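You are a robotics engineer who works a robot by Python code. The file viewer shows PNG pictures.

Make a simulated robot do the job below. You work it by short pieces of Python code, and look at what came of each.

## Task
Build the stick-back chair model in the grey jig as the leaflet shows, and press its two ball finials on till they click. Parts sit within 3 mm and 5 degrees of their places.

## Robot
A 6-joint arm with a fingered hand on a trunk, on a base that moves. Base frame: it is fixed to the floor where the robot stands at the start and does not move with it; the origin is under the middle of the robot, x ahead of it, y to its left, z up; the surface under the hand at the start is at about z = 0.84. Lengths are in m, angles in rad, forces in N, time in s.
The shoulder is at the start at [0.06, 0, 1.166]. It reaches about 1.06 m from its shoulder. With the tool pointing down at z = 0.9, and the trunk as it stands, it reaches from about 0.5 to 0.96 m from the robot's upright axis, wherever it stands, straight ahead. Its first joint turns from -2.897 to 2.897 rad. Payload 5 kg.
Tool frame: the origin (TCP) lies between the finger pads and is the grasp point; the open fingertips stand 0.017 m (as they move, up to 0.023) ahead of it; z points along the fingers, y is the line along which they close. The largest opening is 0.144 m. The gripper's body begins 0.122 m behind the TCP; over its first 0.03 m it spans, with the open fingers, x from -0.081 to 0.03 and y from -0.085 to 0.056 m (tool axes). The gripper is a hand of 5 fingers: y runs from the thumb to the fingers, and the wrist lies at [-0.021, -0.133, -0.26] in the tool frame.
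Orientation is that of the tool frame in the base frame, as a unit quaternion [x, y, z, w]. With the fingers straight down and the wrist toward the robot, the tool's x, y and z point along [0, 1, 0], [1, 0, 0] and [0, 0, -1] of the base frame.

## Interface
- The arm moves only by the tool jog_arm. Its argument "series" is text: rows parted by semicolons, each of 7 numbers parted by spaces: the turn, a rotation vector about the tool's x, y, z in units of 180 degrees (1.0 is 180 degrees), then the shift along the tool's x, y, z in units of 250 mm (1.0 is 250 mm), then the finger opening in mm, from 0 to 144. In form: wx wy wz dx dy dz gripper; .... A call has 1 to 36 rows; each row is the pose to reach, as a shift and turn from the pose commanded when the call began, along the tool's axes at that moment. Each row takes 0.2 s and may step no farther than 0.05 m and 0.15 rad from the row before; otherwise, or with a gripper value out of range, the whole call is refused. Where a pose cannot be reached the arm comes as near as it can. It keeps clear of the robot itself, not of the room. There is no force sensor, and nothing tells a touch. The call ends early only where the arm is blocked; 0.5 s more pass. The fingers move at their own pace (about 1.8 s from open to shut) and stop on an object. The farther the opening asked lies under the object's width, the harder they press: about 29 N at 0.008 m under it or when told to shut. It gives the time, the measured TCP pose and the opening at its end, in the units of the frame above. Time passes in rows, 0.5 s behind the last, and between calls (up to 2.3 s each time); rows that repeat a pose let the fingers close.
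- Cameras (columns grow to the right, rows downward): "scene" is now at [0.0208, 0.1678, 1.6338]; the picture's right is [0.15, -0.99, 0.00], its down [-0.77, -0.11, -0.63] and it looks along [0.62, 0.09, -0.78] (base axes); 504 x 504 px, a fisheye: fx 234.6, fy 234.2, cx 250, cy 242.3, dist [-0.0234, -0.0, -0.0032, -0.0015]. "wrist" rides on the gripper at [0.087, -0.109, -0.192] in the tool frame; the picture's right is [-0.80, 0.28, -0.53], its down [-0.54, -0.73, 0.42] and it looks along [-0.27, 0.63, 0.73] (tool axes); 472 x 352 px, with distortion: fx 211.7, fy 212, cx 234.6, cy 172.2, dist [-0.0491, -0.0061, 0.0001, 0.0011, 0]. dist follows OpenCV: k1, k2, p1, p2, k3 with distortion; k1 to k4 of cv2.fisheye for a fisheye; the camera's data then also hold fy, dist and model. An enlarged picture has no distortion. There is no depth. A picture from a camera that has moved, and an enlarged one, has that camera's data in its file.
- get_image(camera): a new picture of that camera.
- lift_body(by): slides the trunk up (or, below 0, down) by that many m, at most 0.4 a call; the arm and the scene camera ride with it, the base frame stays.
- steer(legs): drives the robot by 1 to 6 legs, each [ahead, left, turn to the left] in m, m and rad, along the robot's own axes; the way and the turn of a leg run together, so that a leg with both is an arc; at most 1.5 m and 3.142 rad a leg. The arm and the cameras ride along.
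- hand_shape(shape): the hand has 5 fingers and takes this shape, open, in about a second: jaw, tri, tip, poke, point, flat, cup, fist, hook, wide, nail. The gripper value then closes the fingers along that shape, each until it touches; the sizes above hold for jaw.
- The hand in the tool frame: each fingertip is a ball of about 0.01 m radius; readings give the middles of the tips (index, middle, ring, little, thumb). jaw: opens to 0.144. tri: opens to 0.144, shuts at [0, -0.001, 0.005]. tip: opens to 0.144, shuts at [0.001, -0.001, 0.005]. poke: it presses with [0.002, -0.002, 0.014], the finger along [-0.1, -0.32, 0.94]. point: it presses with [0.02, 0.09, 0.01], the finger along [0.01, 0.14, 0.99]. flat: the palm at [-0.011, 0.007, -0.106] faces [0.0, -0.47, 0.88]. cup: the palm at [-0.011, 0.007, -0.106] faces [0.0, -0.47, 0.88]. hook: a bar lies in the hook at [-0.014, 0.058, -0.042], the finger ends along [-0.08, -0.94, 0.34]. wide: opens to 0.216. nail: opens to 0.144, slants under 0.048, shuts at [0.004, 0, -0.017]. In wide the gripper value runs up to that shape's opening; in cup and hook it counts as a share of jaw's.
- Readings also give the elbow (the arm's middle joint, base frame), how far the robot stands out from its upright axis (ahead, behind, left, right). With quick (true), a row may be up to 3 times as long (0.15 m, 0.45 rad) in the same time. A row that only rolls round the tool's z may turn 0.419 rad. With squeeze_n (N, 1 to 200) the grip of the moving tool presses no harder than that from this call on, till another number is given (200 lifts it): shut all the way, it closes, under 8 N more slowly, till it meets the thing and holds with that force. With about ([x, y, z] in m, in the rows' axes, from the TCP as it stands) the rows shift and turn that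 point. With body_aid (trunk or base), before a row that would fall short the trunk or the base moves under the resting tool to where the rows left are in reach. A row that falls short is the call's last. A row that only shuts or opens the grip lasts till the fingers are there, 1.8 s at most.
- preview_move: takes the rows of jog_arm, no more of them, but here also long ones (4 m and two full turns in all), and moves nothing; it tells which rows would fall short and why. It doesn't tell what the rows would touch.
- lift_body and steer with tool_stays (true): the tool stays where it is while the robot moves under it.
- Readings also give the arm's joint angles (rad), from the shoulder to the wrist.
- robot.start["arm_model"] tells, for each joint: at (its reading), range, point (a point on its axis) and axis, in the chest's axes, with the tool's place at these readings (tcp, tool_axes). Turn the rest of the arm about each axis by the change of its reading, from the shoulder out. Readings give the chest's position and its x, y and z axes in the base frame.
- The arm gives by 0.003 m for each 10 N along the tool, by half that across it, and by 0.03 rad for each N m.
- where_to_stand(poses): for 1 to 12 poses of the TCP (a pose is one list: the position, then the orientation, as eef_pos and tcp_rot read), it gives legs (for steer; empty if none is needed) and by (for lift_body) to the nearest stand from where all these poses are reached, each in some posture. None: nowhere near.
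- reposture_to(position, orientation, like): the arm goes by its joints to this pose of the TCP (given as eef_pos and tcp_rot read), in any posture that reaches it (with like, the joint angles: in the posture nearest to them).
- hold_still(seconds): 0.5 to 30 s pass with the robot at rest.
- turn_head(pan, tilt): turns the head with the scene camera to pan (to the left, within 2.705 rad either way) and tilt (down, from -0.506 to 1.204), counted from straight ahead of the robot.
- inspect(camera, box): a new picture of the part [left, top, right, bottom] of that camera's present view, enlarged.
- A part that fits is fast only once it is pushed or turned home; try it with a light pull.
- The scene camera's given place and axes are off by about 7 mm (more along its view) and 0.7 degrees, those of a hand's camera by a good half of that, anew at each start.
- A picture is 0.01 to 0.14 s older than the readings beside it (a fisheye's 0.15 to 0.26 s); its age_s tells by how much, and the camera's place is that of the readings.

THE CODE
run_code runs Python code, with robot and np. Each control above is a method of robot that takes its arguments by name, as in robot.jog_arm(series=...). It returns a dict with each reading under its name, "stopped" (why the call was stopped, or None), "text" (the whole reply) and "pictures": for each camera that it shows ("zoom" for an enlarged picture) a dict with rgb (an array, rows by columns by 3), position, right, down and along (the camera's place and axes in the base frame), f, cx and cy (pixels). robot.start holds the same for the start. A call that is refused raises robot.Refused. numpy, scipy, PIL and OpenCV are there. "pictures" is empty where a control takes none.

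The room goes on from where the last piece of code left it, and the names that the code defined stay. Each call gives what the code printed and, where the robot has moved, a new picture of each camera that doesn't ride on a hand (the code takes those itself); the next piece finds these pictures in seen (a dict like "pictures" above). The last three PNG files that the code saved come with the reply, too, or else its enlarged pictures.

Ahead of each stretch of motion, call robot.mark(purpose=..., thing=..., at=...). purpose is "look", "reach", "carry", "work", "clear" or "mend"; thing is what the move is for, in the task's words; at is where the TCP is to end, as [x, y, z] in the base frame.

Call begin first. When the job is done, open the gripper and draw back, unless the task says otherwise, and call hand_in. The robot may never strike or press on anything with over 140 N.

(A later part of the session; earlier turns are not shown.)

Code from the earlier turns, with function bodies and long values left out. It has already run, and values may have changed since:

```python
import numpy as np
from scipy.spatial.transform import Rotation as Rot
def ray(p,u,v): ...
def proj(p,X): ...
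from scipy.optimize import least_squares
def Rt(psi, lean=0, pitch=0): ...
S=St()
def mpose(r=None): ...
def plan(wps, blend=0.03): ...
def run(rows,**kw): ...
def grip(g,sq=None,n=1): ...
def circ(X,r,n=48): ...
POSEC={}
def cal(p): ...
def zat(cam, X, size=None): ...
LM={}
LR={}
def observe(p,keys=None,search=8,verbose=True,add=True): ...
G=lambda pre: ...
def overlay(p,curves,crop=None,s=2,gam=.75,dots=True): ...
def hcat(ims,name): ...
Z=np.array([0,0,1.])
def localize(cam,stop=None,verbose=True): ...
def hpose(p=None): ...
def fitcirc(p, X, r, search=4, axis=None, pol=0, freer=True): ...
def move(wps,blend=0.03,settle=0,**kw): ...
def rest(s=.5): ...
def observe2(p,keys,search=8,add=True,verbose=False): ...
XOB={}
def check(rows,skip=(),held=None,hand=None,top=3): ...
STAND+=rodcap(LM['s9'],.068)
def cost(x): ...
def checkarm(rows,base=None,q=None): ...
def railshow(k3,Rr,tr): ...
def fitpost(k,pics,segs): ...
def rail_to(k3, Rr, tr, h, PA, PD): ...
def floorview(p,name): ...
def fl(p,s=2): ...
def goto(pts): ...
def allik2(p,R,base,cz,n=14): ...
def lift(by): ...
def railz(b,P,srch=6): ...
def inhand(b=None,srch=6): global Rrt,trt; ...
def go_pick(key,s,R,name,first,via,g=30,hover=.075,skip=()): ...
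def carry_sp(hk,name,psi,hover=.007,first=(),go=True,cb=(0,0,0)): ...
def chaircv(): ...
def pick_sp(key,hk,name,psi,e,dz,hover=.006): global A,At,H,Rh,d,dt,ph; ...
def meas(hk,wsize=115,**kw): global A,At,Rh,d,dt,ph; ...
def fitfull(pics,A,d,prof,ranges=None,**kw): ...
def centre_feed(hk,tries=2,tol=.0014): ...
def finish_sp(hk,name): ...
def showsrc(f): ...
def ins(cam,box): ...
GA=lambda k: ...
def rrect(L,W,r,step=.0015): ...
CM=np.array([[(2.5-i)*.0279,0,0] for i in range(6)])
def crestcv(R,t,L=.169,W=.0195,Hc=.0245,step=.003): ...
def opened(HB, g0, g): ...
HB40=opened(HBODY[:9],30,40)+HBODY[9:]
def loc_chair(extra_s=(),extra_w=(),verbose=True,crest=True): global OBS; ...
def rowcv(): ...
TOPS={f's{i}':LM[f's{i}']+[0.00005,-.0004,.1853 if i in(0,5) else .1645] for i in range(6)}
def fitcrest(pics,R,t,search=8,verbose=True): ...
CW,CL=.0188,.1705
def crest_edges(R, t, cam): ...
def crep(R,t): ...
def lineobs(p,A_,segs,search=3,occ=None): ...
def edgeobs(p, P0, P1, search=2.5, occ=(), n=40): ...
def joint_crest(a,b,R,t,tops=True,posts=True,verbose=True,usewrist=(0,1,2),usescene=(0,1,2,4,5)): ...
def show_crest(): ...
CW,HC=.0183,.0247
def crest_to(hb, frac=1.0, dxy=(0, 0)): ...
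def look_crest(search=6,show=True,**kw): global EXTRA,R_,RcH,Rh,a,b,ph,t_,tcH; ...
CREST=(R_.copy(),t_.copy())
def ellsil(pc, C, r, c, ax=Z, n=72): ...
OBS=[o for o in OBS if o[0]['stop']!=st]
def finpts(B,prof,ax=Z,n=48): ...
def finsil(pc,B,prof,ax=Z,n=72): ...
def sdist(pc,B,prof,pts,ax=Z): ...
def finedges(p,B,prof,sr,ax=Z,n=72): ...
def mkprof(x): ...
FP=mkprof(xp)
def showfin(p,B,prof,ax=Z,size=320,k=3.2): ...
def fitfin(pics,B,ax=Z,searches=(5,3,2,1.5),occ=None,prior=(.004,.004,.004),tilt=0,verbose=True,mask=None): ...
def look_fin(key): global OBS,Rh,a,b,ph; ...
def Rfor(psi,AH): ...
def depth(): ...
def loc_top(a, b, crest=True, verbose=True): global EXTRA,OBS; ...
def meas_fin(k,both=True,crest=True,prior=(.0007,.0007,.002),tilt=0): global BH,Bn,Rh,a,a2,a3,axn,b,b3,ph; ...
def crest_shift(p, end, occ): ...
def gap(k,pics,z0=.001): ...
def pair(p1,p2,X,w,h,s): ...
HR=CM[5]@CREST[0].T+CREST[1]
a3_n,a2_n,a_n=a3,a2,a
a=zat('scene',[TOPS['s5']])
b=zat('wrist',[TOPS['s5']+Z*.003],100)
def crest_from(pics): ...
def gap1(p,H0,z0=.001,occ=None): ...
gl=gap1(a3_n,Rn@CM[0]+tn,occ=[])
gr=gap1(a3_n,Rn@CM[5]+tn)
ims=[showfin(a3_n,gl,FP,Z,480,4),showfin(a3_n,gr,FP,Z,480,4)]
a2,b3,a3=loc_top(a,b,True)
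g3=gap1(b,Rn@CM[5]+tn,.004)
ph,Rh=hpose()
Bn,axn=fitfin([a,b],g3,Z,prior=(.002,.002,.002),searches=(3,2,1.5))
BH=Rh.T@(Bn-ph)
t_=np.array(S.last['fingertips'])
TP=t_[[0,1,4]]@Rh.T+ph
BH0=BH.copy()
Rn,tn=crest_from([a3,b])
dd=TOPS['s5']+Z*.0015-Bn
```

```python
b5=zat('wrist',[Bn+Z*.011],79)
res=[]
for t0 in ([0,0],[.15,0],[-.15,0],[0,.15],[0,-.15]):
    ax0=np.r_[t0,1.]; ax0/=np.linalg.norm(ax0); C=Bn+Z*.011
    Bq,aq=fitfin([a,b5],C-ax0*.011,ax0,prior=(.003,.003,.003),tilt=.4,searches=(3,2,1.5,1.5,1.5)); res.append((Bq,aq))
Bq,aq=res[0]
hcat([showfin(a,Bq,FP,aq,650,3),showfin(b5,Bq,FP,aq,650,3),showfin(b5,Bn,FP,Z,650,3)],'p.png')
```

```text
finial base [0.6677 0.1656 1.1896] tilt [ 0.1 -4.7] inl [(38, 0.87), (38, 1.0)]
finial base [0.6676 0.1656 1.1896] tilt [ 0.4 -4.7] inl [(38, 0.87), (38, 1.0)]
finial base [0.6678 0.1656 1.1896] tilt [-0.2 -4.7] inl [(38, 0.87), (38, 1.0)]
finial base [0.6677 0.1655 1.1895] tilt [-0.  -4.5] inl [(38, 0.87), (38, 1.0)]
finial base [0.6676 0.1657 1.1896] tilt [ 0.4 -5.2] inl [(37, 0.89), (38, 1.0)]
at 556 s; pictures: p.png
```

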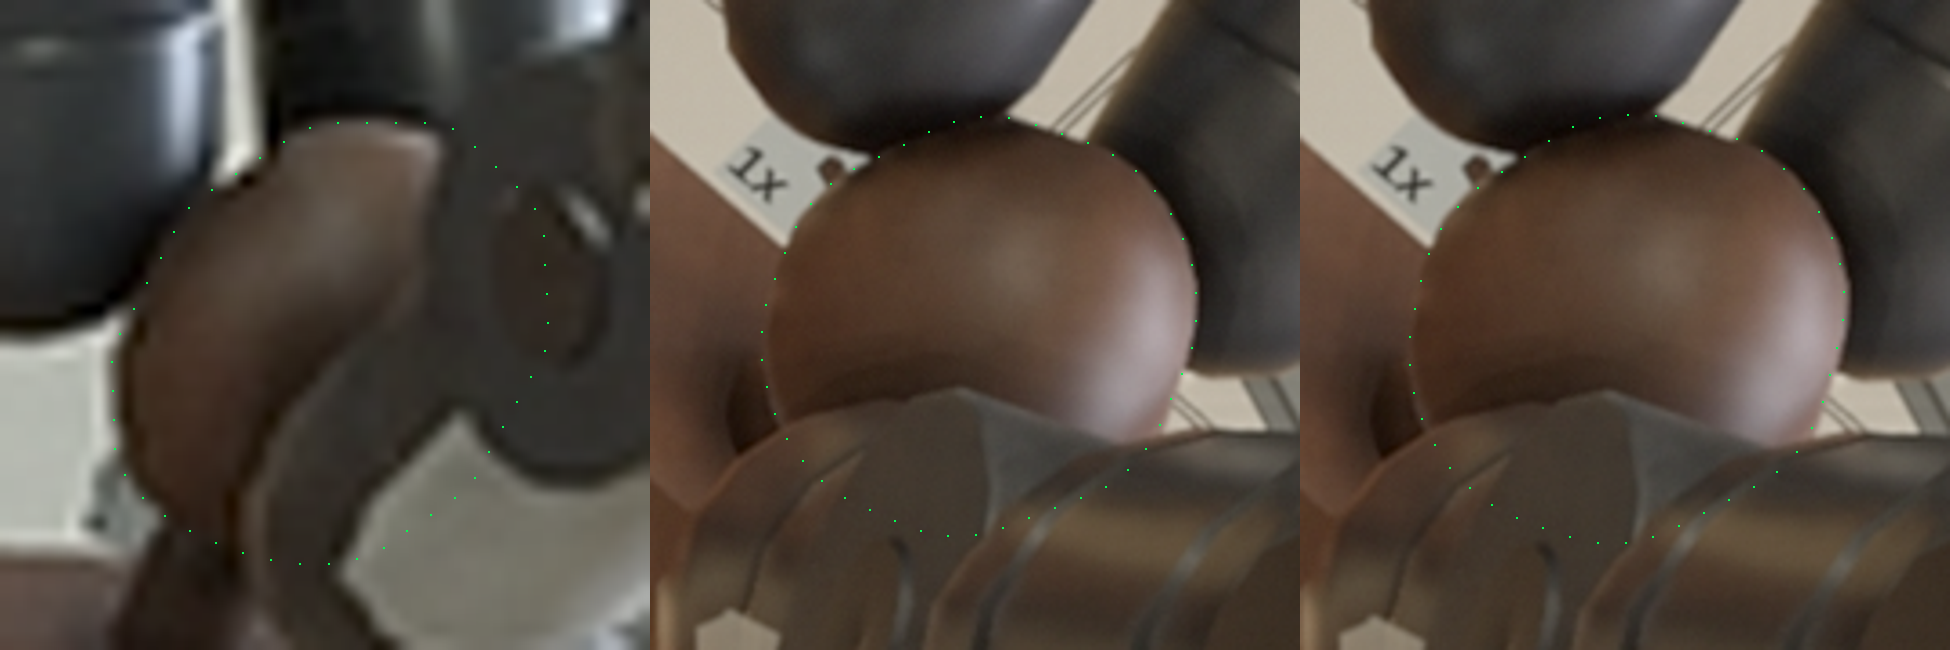

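```python
ph,Rh=hpose(); Bn=Bq.copy(); BH=Rh.T@(Bn-ph); BH0=BH.copy(); aest=np.array([0,-.06,1.]); aest/=np.linalg.norm(aest); AH=Rh.T@aest
off=(TOPS['s5']-Bn)*[1,1,0]*.7; p0=S.p.copy(); R0=S.R.copy(); w=np.cross(aest,Z); h=(Bn-TOPS['s5'])[2]
def rw(dz,fr):
    Q=Rot.from_rotvec(w*fr).as_matrix(); return (p0+off-Z*dz+(Q-np.eye(3))@(ph-Bn),Q@R0,0)
run([rw(h+.0005,0),rw(h+.0032,0),rw(h+.005,.5),rw(h+.0063,1)]); rest(); meas_fin('s5',tilt=.15)
Rn,tn=crest_from([a3,b]); print('base - hole',(Bn-(Rn@CM[5]+tn))*1000)
t_=np.array(S.last['fingertips']); TP=t_[[0,1,4]]@Rh.T+ph; print('tips rel. ball base mm',((TP-Bn)*1000).round(1))
```

```text
t 557.3 pos [0.6646 0.1658 1.1991] err mm [-1.7  1.4  0.6] rot err [0.0006 0.0027 0.0019] w 0.0119 stop None
  tips [0.0131, 0.0174, 0.0054] [0.0007, -0.0171, 0.0036] q [0.271, 0.218, 0.0, 1.552, 0.155, 0.904, -0.972] chest [-0.0408, 0.2522, 1.1623]
t 557.8 pos [0.6645 0.1655 1.1993] err mm [-1.8  1.1  0.8] rot err [0.0031 0.0059 0.0019] w 0.0119 stop None
  tips [0.0131, 0.0174, 0.0054] [0.0007, -0.0171, 0.0036] q [0.271, 0.218, 0.0, 1.552, 0.155, 0.906, -0.974] chest [-0.0408, 0.252, 1.1623]
 loc scene 8 6 [ 0.0026  0.0005 -0.001   0.001  -0.0017  0.0016] chi 1.35
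 loc wrist 5 7 [ 0.0013 -0.0003 -0.      0.0033 -0.0054 -0.002 ] chi 1.62
finial base [0.6673 0.1664 1.1822] tilt [0.1 0.1] inl [(38, 0.79), (40, 1.0)]
base - top [-0.53  0.77 -5.46] above crest 4.71 in hand shift [ 0.   -0.46 -0.49] depth 34.2 err [-1.8  1.1  0.8]
crest shift mm [-0.74  0.68  0.54] deg [ 0.14  0.01 -0.22] 6
base - hole [-0.1719  0.8655  4.4512]
tips rel. ball base mm [[ 11.2  16.4  10.2]
 [ 17.4  -8.2  10.5]
 [-18.9  -4.6  11.4]]
at 558 s; pictures: scene, o.png, p.png
```

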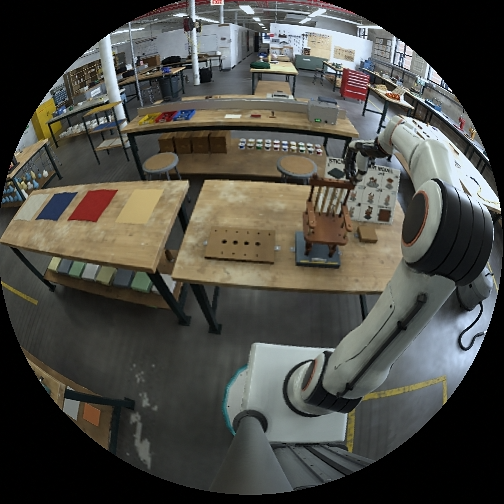

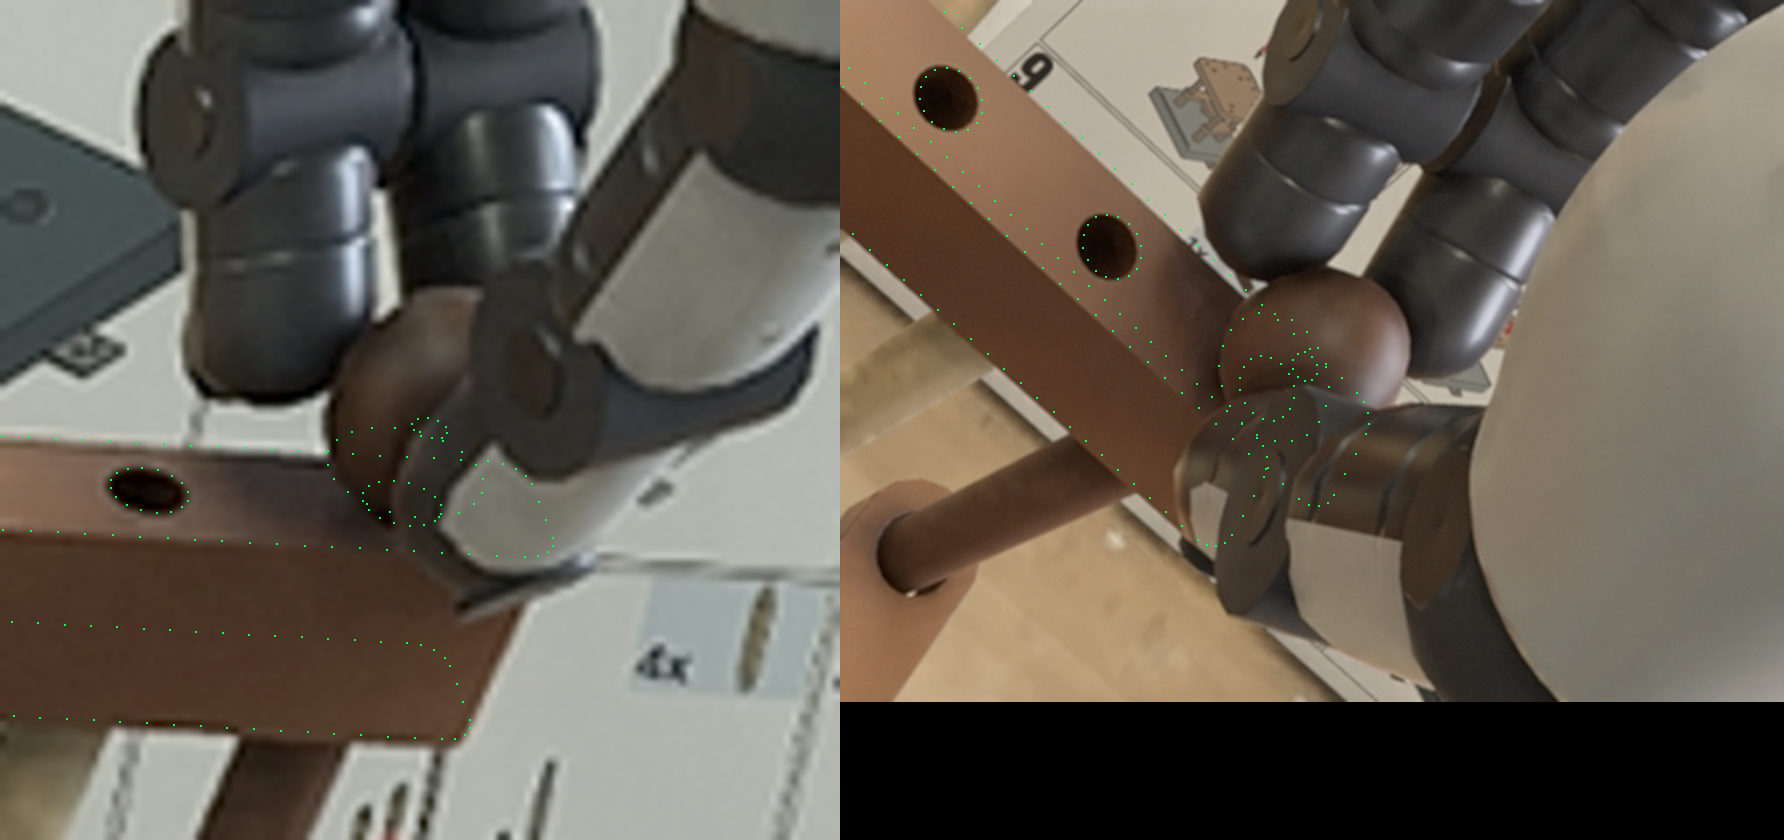

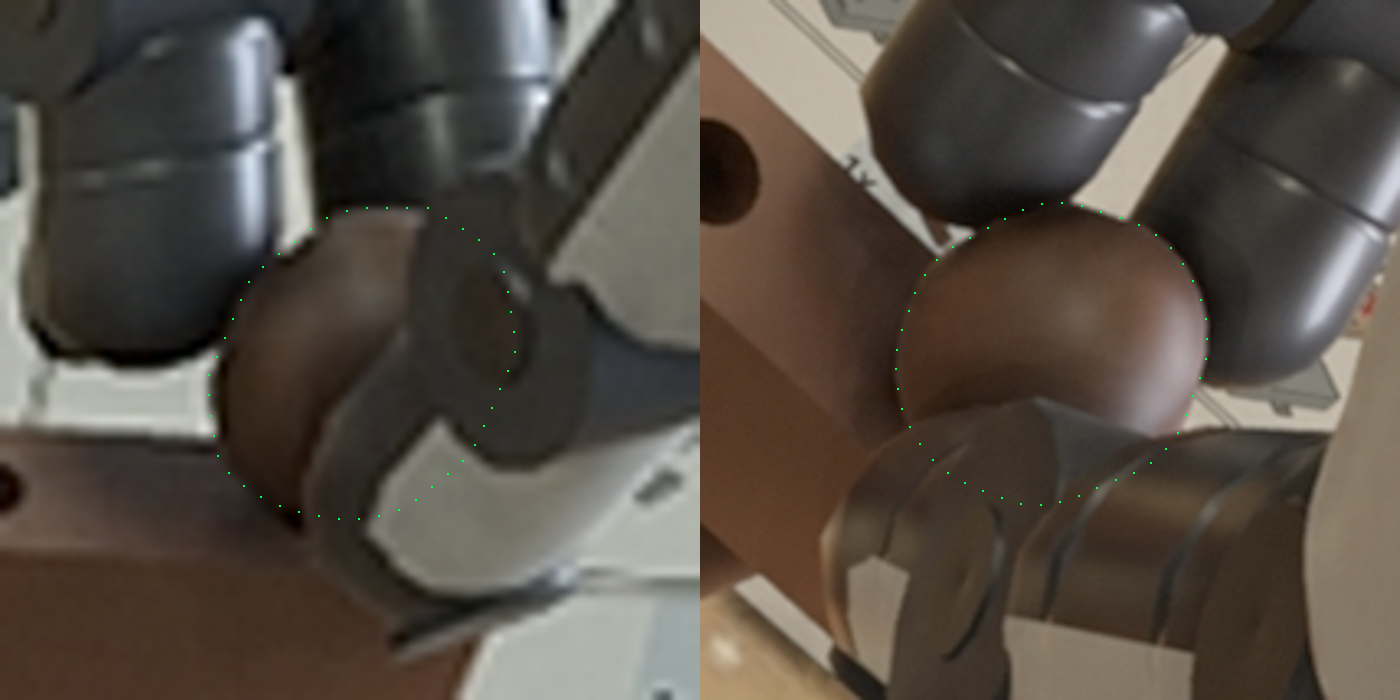

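```python
robot.mark(purpose='work',thing='second ball finial',at=list(S.p-Z*.0075))
p0=S.p.copy(); lat=np.array([-.0002,-.0003,0])
run([(p0+lat*.4-Z*.002,S.R,0),(p0+lat*.8-Z*.004,S.R,0),(p0+lat-Z*.0058,S.R,0),(p0+lat-Z*.0075,S.R,0)],squeeze_n=12); rest()
def state_fin():
    global a,b,a2,a3,b3,ph,Rh,Rn,tn
    a=zat('scene',[TOPS['s5']]); b=zat('wrist',[TOPS['s5']+Z*.003],100); a2,b3,a3=loc_top(a,b,False,False)
    POSEC[('scene',S.last['time'])]=np.array([0.0006,0.0001,0.0002,0.,0.0005,0.0005]); out=[]
    for p,pp_ in ((a3,[a3]),(b,[b])):
        Rn,tn=crest_from(pp_); out.append(gap1(p,Rn@CM[5]+tn,.001))
    print('depth',depth(),'err',((mpose()[0]-S.p)*1000).round(1))
    hcat([showfin(a3,out[0],FP,Z,700,4.5),showfin(b,out[1],FP,Z,700,4.5)],'p.png')
    hcat([overlay(a2,chaircv(),None,2),overlay(a3,crestcv(*CREST,CL,CW,HC),([CREST[1]],300,200),3)],'q.png')
state_fin()
```

```text
t 558.9 pos [0.6638 0.1664 1.1944] err mm [-2.3  2.3  3.4] rot err [0.0038 0.0003 0.0021] w 0.012 stop None
  tips [0.0114, 0.0167, 0.0051] [0.0007, -0.0171, 0.0036] q [0.271, 0.218, 0.0, 1.566, 0.169, 0.887, -0.977] chest [-0.041, 0.252, 1.1624]
t 559.4 pos [0.6638 0.1664 1.1944] err mm [-2.3  2.3  3.4] rot err [0.0038 0.0003 0.0021] w 0.012 stop None
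  tips [0.0114, 0.0167, 0.0051] [0.0007, -0.0171, 0.0036] q [0.271, 0.218, 0.0, 1.566, 0.169, 0.887, -0.977] chest [-0.041, 0.252, 1.1623]
crest shift mm [-0.98  1.94  0.01] deg [-0.01 -0.   -0.68] 4
scene gap mm 0.11 side mm 0.26
crest shift mm [-0.85  2.15  0.3 ] deg [-0.1  -0.01 -0.41] 2
wrist gap mm -0.22 side mm 0.48
depth 32.95 err [-2.3  2.3  3.4]
at 559 s; pictures: scene, p.png, q.png
```

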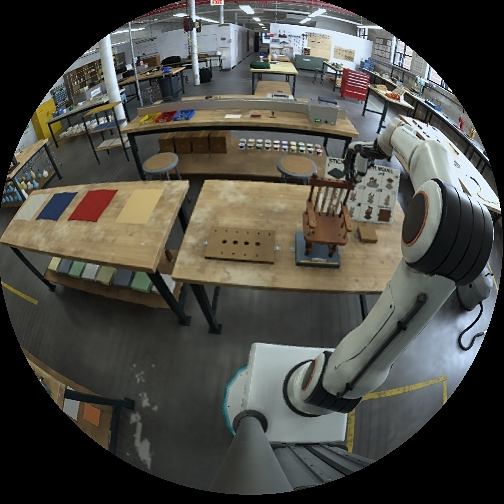

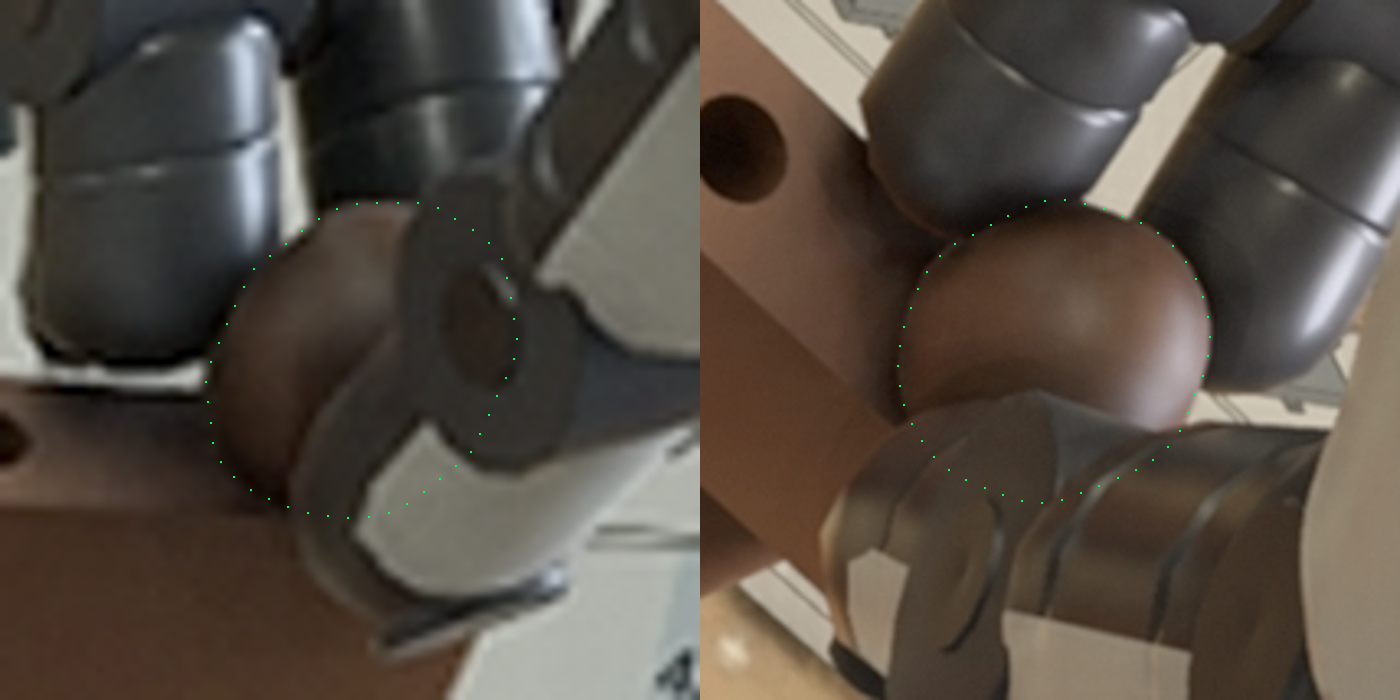

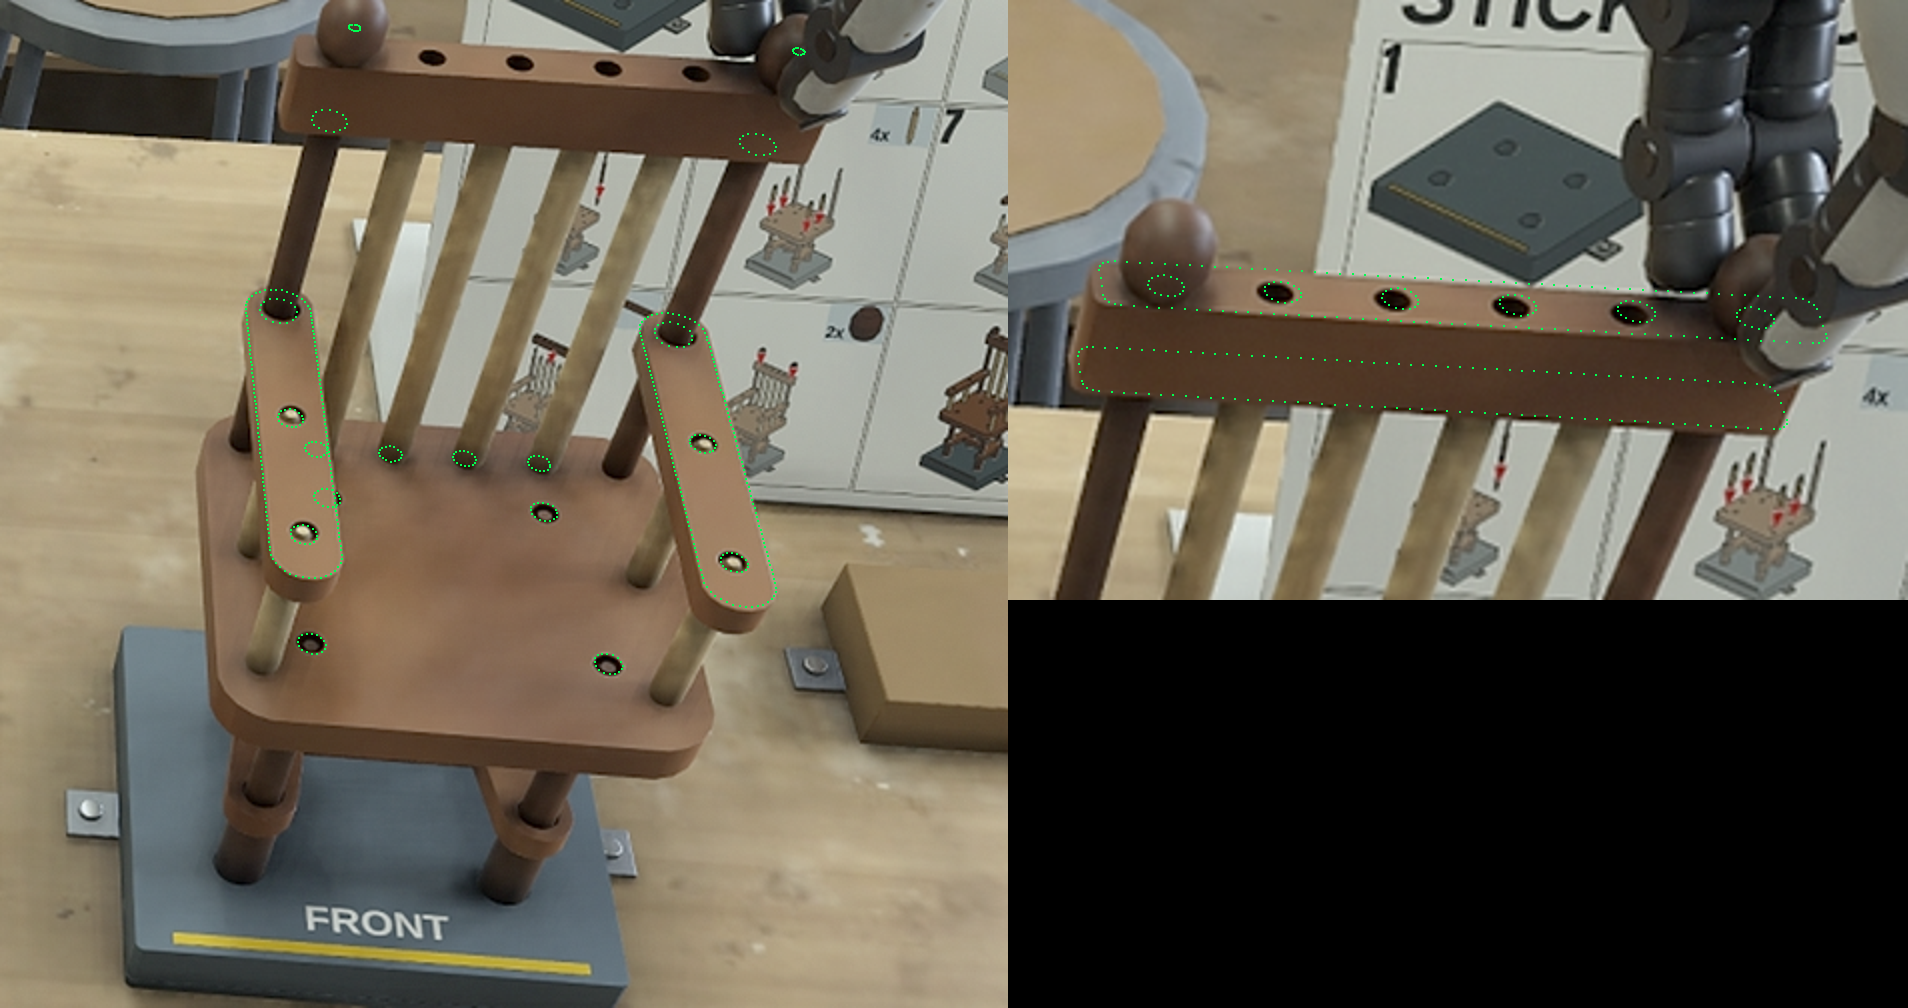

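```python
a3_n,a2_n=a3,a2
p0=S.p.copy(); lat=np.array([.0005,-.0009,0])
run([(p0+lat*f_r+Z*z,S.R,0) for z,f_r in ((.0016,.3),(.0032,.8),(.005,1),(.0068,1))],squeeze_n=8); rest(); print('depth',depth())
POSEC[('scene',S.last['time'])]=POSEC[('scene',a3_n['stop'])]
a3=zat('scene',G('k')); a2=zat('scene',G('s')+G('m'))
hcat(pair(a3_n,a3,[CREST[1]+[0,-.035,-.01]],160,120,6),'q.png'); hcat(pair(a2_n,a2,[LM['s5']+Z*.03],120,160,6),'p.png')
```

```text
t 560.6 pos [0.6653 0.1646 1.1989] err mm [-1.3  1.4  1.1] rot err [0.0022 0.0015 0.002 ] w 0.0111 stop None
  tips [0.0114, 0.0167, 0.0051] [0.0001, -0.0164, 0.0053] q [0.272, 0.22, 0.0, 1.552, 0.159, 0.904, -0.976] chest [-0.0407, 0.252, 1.1623]
t 561.1 pos [0.6652 0.1647 1.1988] err mm [-1.4  1.5  1. ] rot err [0.0006 0.0027 0.0019] w 0.0111 stop None
  tips [0.0114, 0.0167, 0.0051] [0.0001, -0.0164, 0.0053] q [0.272, 0.22, 0.0, 1.552, 0.159, 0.904, -0.976] chest [-0.0407, 0.252, 1.1623]
depth 32.6
at 561 s; pictures: scene, q.png, p.png
```

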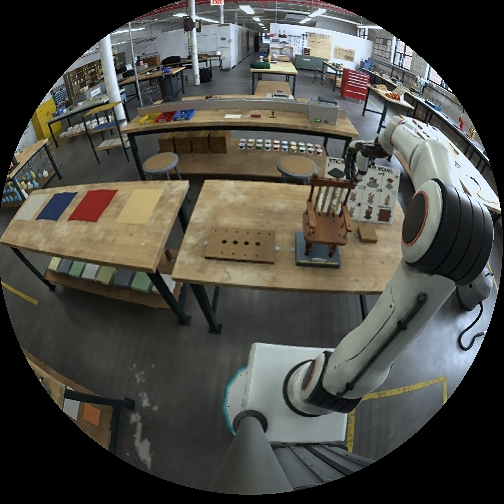

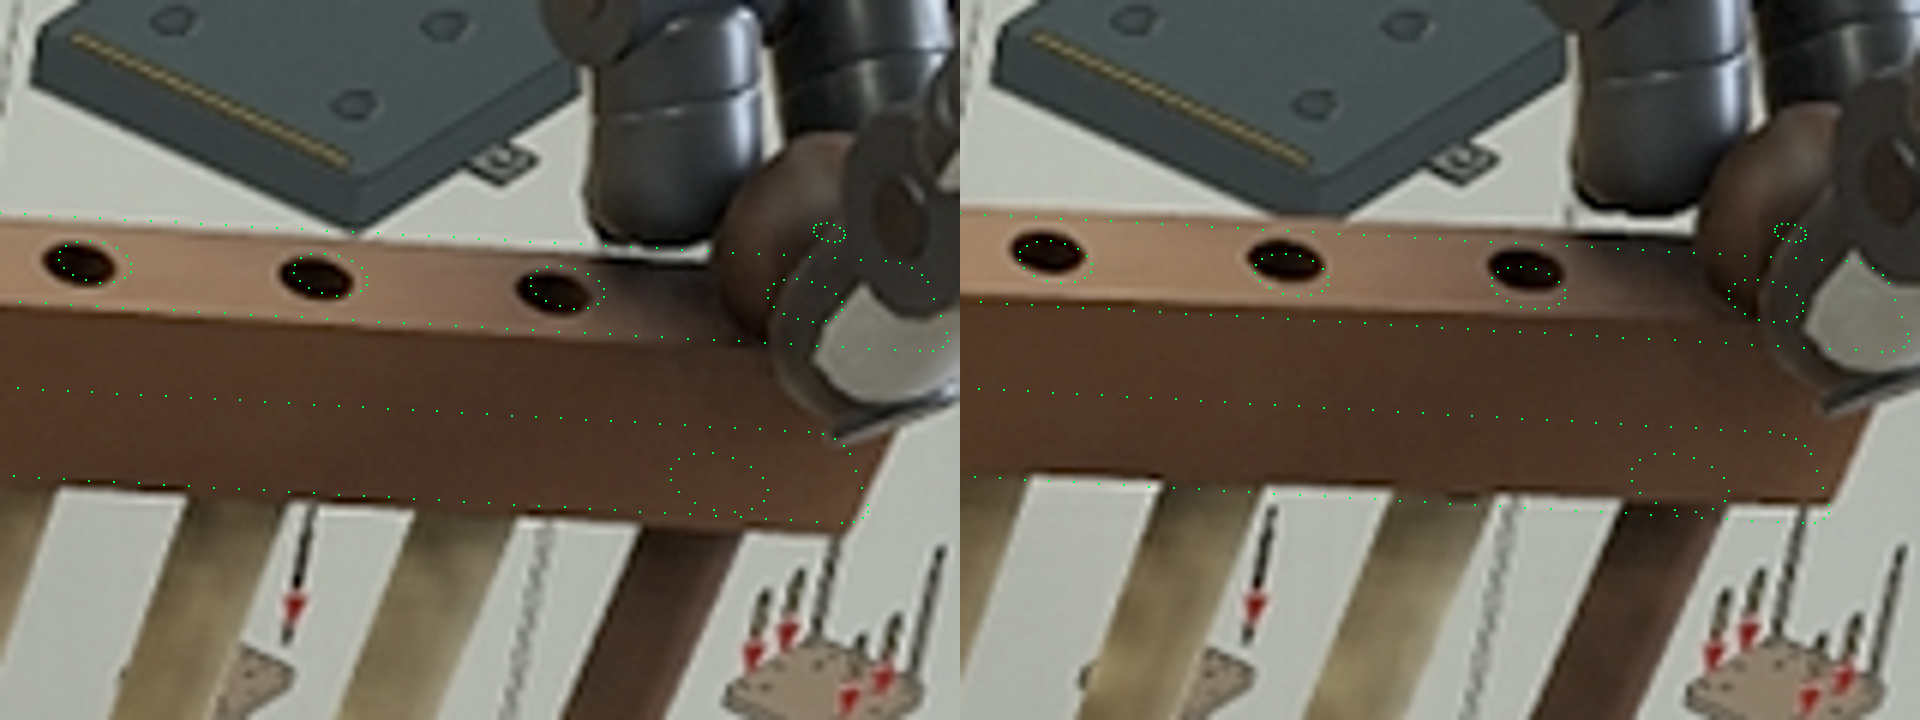

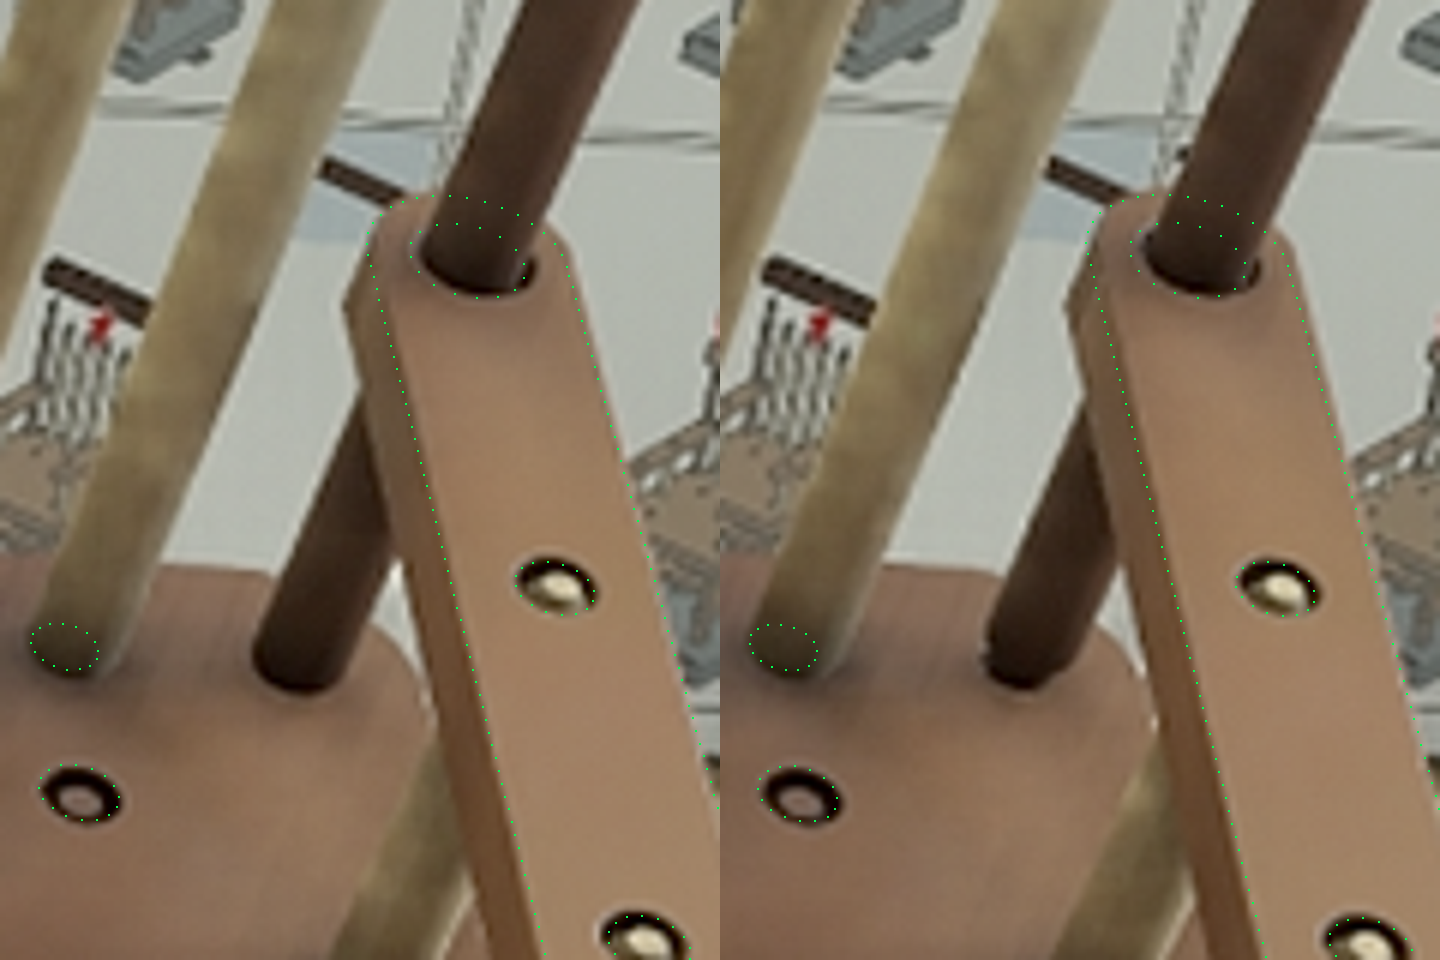

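```python
p0=S.p.copy(); run([(p0-Z*z,S.R,0) for z in (.002,.0042)])
endp=np.array([.56,.10,1.27])
robot.mark(purpose='clear',thing='second ball finial',at=list(endp)); grip(38,n=1)
S.p=mpose()[0]+np.array([.0009,-.0012,-.0019]); XOB['finR']=(HR+Z*.009,HR+Z*.0125,.0107)
wp=[dict(p=S.p+Z*.035,v=.016,b=.012),dict(p=endp,R=Rt(4,0,-3),g=60,v=.04)]
rows=plan(wp); c=check(rows,hand=HB40,top=4); ca=checkarm(rows)
if c>.001 and ca>.01: run(rows); rest()
a3=zat('scene',G('k')); a2=zat('scene',[[.6,.231,.97]]); b=zat('wrist',[[.62,.235,1.07]],230)
hcat([overlay(a3,[],None,2),overlay(a2,[],None,2)],'o.png'); hcat([overlay(b,[],None,3)],'p.png')
```

```text
t 561.8 pos [0.6638 0.1659 1.1954] err mm [-2.8  2.7  1.8] rot err [0.0047 0.0047 0.002 ] w 0.0111 stop None
  tips [0.0114, 0.0167, 0.0051] [0.0001, -0.0164, 0.0053] q [0.272, 0.222, 0.0, 1.559, 0.166, 0.895, -0.979] chest [-0.0407, 0.252, 1.1623]
t 563.5 pos [0.6634 0.1657 1.195 ] err mm [-3.2  2.5  1.4] rot err [0.0034 0.0032 0.0048] w 0.0383 stop None
  tips [0.0119, 0.0284, 0.0063] [-0.0007, -0.0303, 0.004] q [0.274, 0.22, 0.0, 1.562, 0.166, 0.894, -0.979] chest [-0.0408, 0.252, 1.1623]
clearance mm (row,part): [('finR', 7, 0, 6), ('crest', 12, 0, 3), ('postRt', 16, 0, 3), ('spDt', 23, 0, 3)] rows 8
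arm clearance (0.149, 'finR', 4, 0) ik err 0.0 max step 0.07 j4 1.5 1.69 min|j6| 0.89 end [ 0.46 -0.04  0.    1.69  0.13  1.05 -0.95]
t 565.6 pos [0.5592 0.0994 1.2717] err mm [-0.8 -0.6  1.7] rot err [-0.0018 -0.0015  0.0009] w 0.0596 stop None
  tips [0.0115, 0.0405, 0.0049] [-0.001, -0.0413, 0.0044] q [0.459, -0.045, 0.0, 1.695, 0.129, 1.056, -0.955] chest [-0.0412, 0.2519, 1.1623]
t 566.1 pos [0.5592 0.0994 1.2716] err mm [-0.8 -0.6  1.6] rot err [0.0009 0.0014 0.0024] w 0.0596 stop None
  tips [0.0115, 0.0405, 0.0049] [-0.001, -0.0413, 0.0044] q [0.459, -0.044, 0.0, 1.691, 0.126, 1.059, -0.953] chest [-0.0413, 0.2519, 1.1623]
at 566 s; pictures: scene, p.png
```

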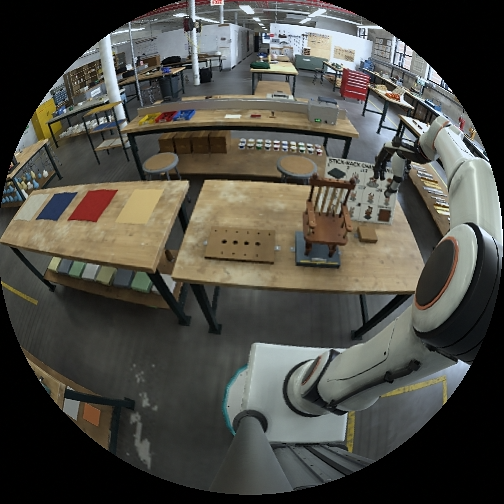

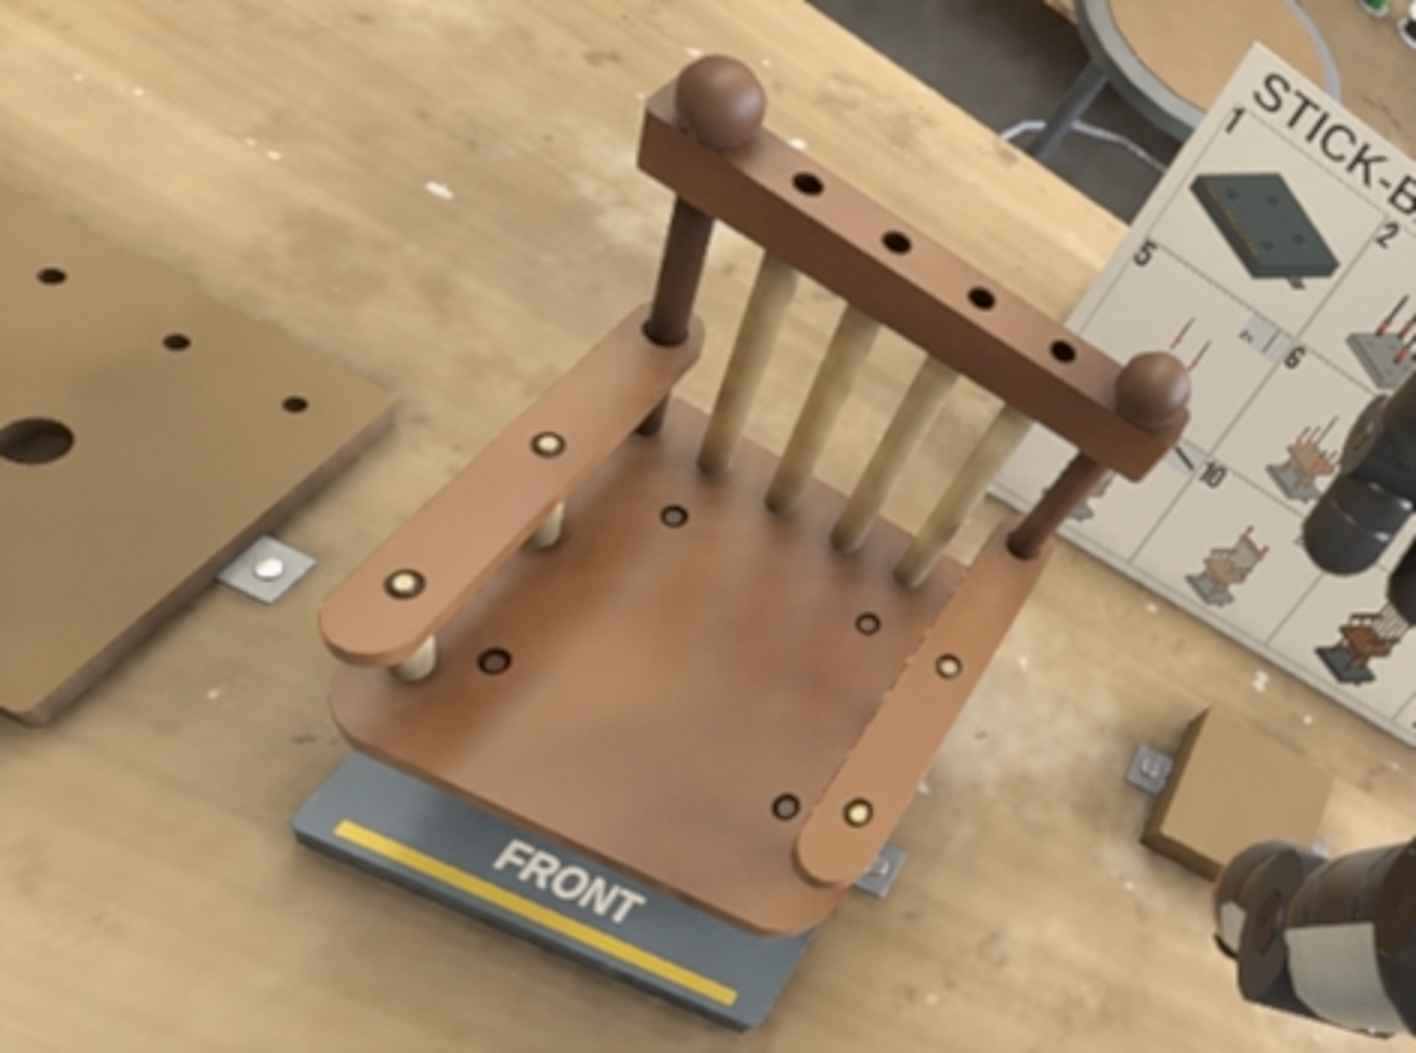

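```python
st=S.last['time']; OBS=[o for o in OBS if o[0]['stop']!=st]; POSEC.pop(('scene',st),None); POSEC.pop(('wrist',st),None)
EXTRA=list(STAND)+[XOB['crest']]
ar=zat('scene',G('r')); observe(ar,['r0','r1','r2','r3'],8); localize('scene')
a2=zat('scene',G('s')+G('m')); a3=zat('scene',G('k')); al=zat('scene',[[.6,.231,.93]])
b3=zat('wrist',G('s')+G('m'),150); b4=zat('wrist',G('k'),150)
observe2(b3,['s6','s7','s10','s11'],7,verbose=True); localize('wrist')
for k in ['s7','s10','s11','m0','m1','m2','m3','k1','k2','k3','k4']:
    ps,pw=(a3,b4) if k[0]=='k' else (a2,b3); pol=0 if k[0]=='s' else 1
    hs=fitcirc(ps,LM[k],LR[k],5,None,pol); hw=fitcirc(pw,LM[k],LR[k],6,None,pol)
    M_=np.zeros((3,3)); v_=np.zeros(3)
    for p,h in((ps,hs),(pw,hw)):
        o,u=ray(cal(p),*h['uv']); u=u/np.linalg.norm(u); P_=np.eye(3)-np.outer(u,u); M_+=P_; v_+=P_@o
    print(k,'off mm',((np.linalg.solve(M_,v_)-LM[k])*1000).round(1),hs['inl'],hw['inl'])
Rn,tn=crest_from([a3,b4]); ims=[]
for i in (0,5):
    H0=Rn@CM[i]+tn; bz=zat('wrist',[H0+Z*.011],79); Bq,aq=fitfin([a3,bz],H0,Z,prior=(.003,.003,.003),tilt=.2,searches=(4,2,1.5,1.5),occ=[]); print('finial',i,'base - crest hole mm',((Bq-H0)*1000).round(2))
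    ims+=[showfin(a3,Bq,FP,aq,480,4),showfin(bz,Bq,FP,aq,480,4)]
hcat(ims,'q.png')
hcat([overlay(a2,[],None,3)],'o.png'); hcat([overlay(al,[],None,3)],'p.png')
```

```text
scene 566.1 r0(-1.7,-0.7;21.1) r1(-1.8,-0.7;21.1) r2(-1.8,-0.8;21.1) r3(-1.9,-0.8;21.1)
 loc scene 4 0 [ 0.0004  0.0002  0.0002 -0.0004  0.0009 -0.0003] rms 0.04 max 0.07
wrist [('s6', [1.77, 0.42], 9.15, 1.0), ('s7', [0.95, 1.19], 9.29, 1.0), ('s10', [1.21, -0.38], 9.13, 1.0), ('s11', [0.31, 0.86], 9.09, 1.0)]
 loc wrist 4 0 [-0.0002 -0.0002 -0.0001  0.0028 -0.0016 -0.0041] rms 0.24 max 0.42
s7 off mm [-0.4 -0.3  0. ] 1.0 1.0
s10 off mm [ 0.3  0.3 -0.3] 1.0 1.0
s11 off mm [-0.  -0.  -0.6] 1.0 1.0
m0 off mm [-0.1  0.3  1. ] 0.98 1.0
m1 off mm [-0.8  0.2  0.8] 1.0 1.0
m2 off mm [ 0.2 -0.3  0.7] 1.0 1.0
m3 off mm [-0.5  0.3  0.5] 1.0 1.0
k1 off mm [-0.3  0.8  0.3] 1.0 1.0
k2 off mm [-0.4  0.7  0.2] 1.0 1.0
k3 off mm [-0.6  0.7  0.3] 1.0 1.0
k4 off mm [-0.7  0.7  0.2] 1.0 1.0
crest shift mm [-0.12  0.66  0.04] deg [-0.03 -0.   -0.46] 4
finial base [0.6583 0.3047 1.1775] tilt [-0.7  0.1] inl [(66, 0.95), (64, 0.97)]
finial 0 base - crest hole mm [ 0.09  0.04 -0.14]
finial base [0.6672 0.1659 1.1777] tilt [ 0.7 -2. ] inl [(72, 0.9), (70, 0.96)]
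finial 5 base - crest hole mm [-0.58  0.36  0.24]
at 566 s; pictures: q.png, o.png, p.png
```

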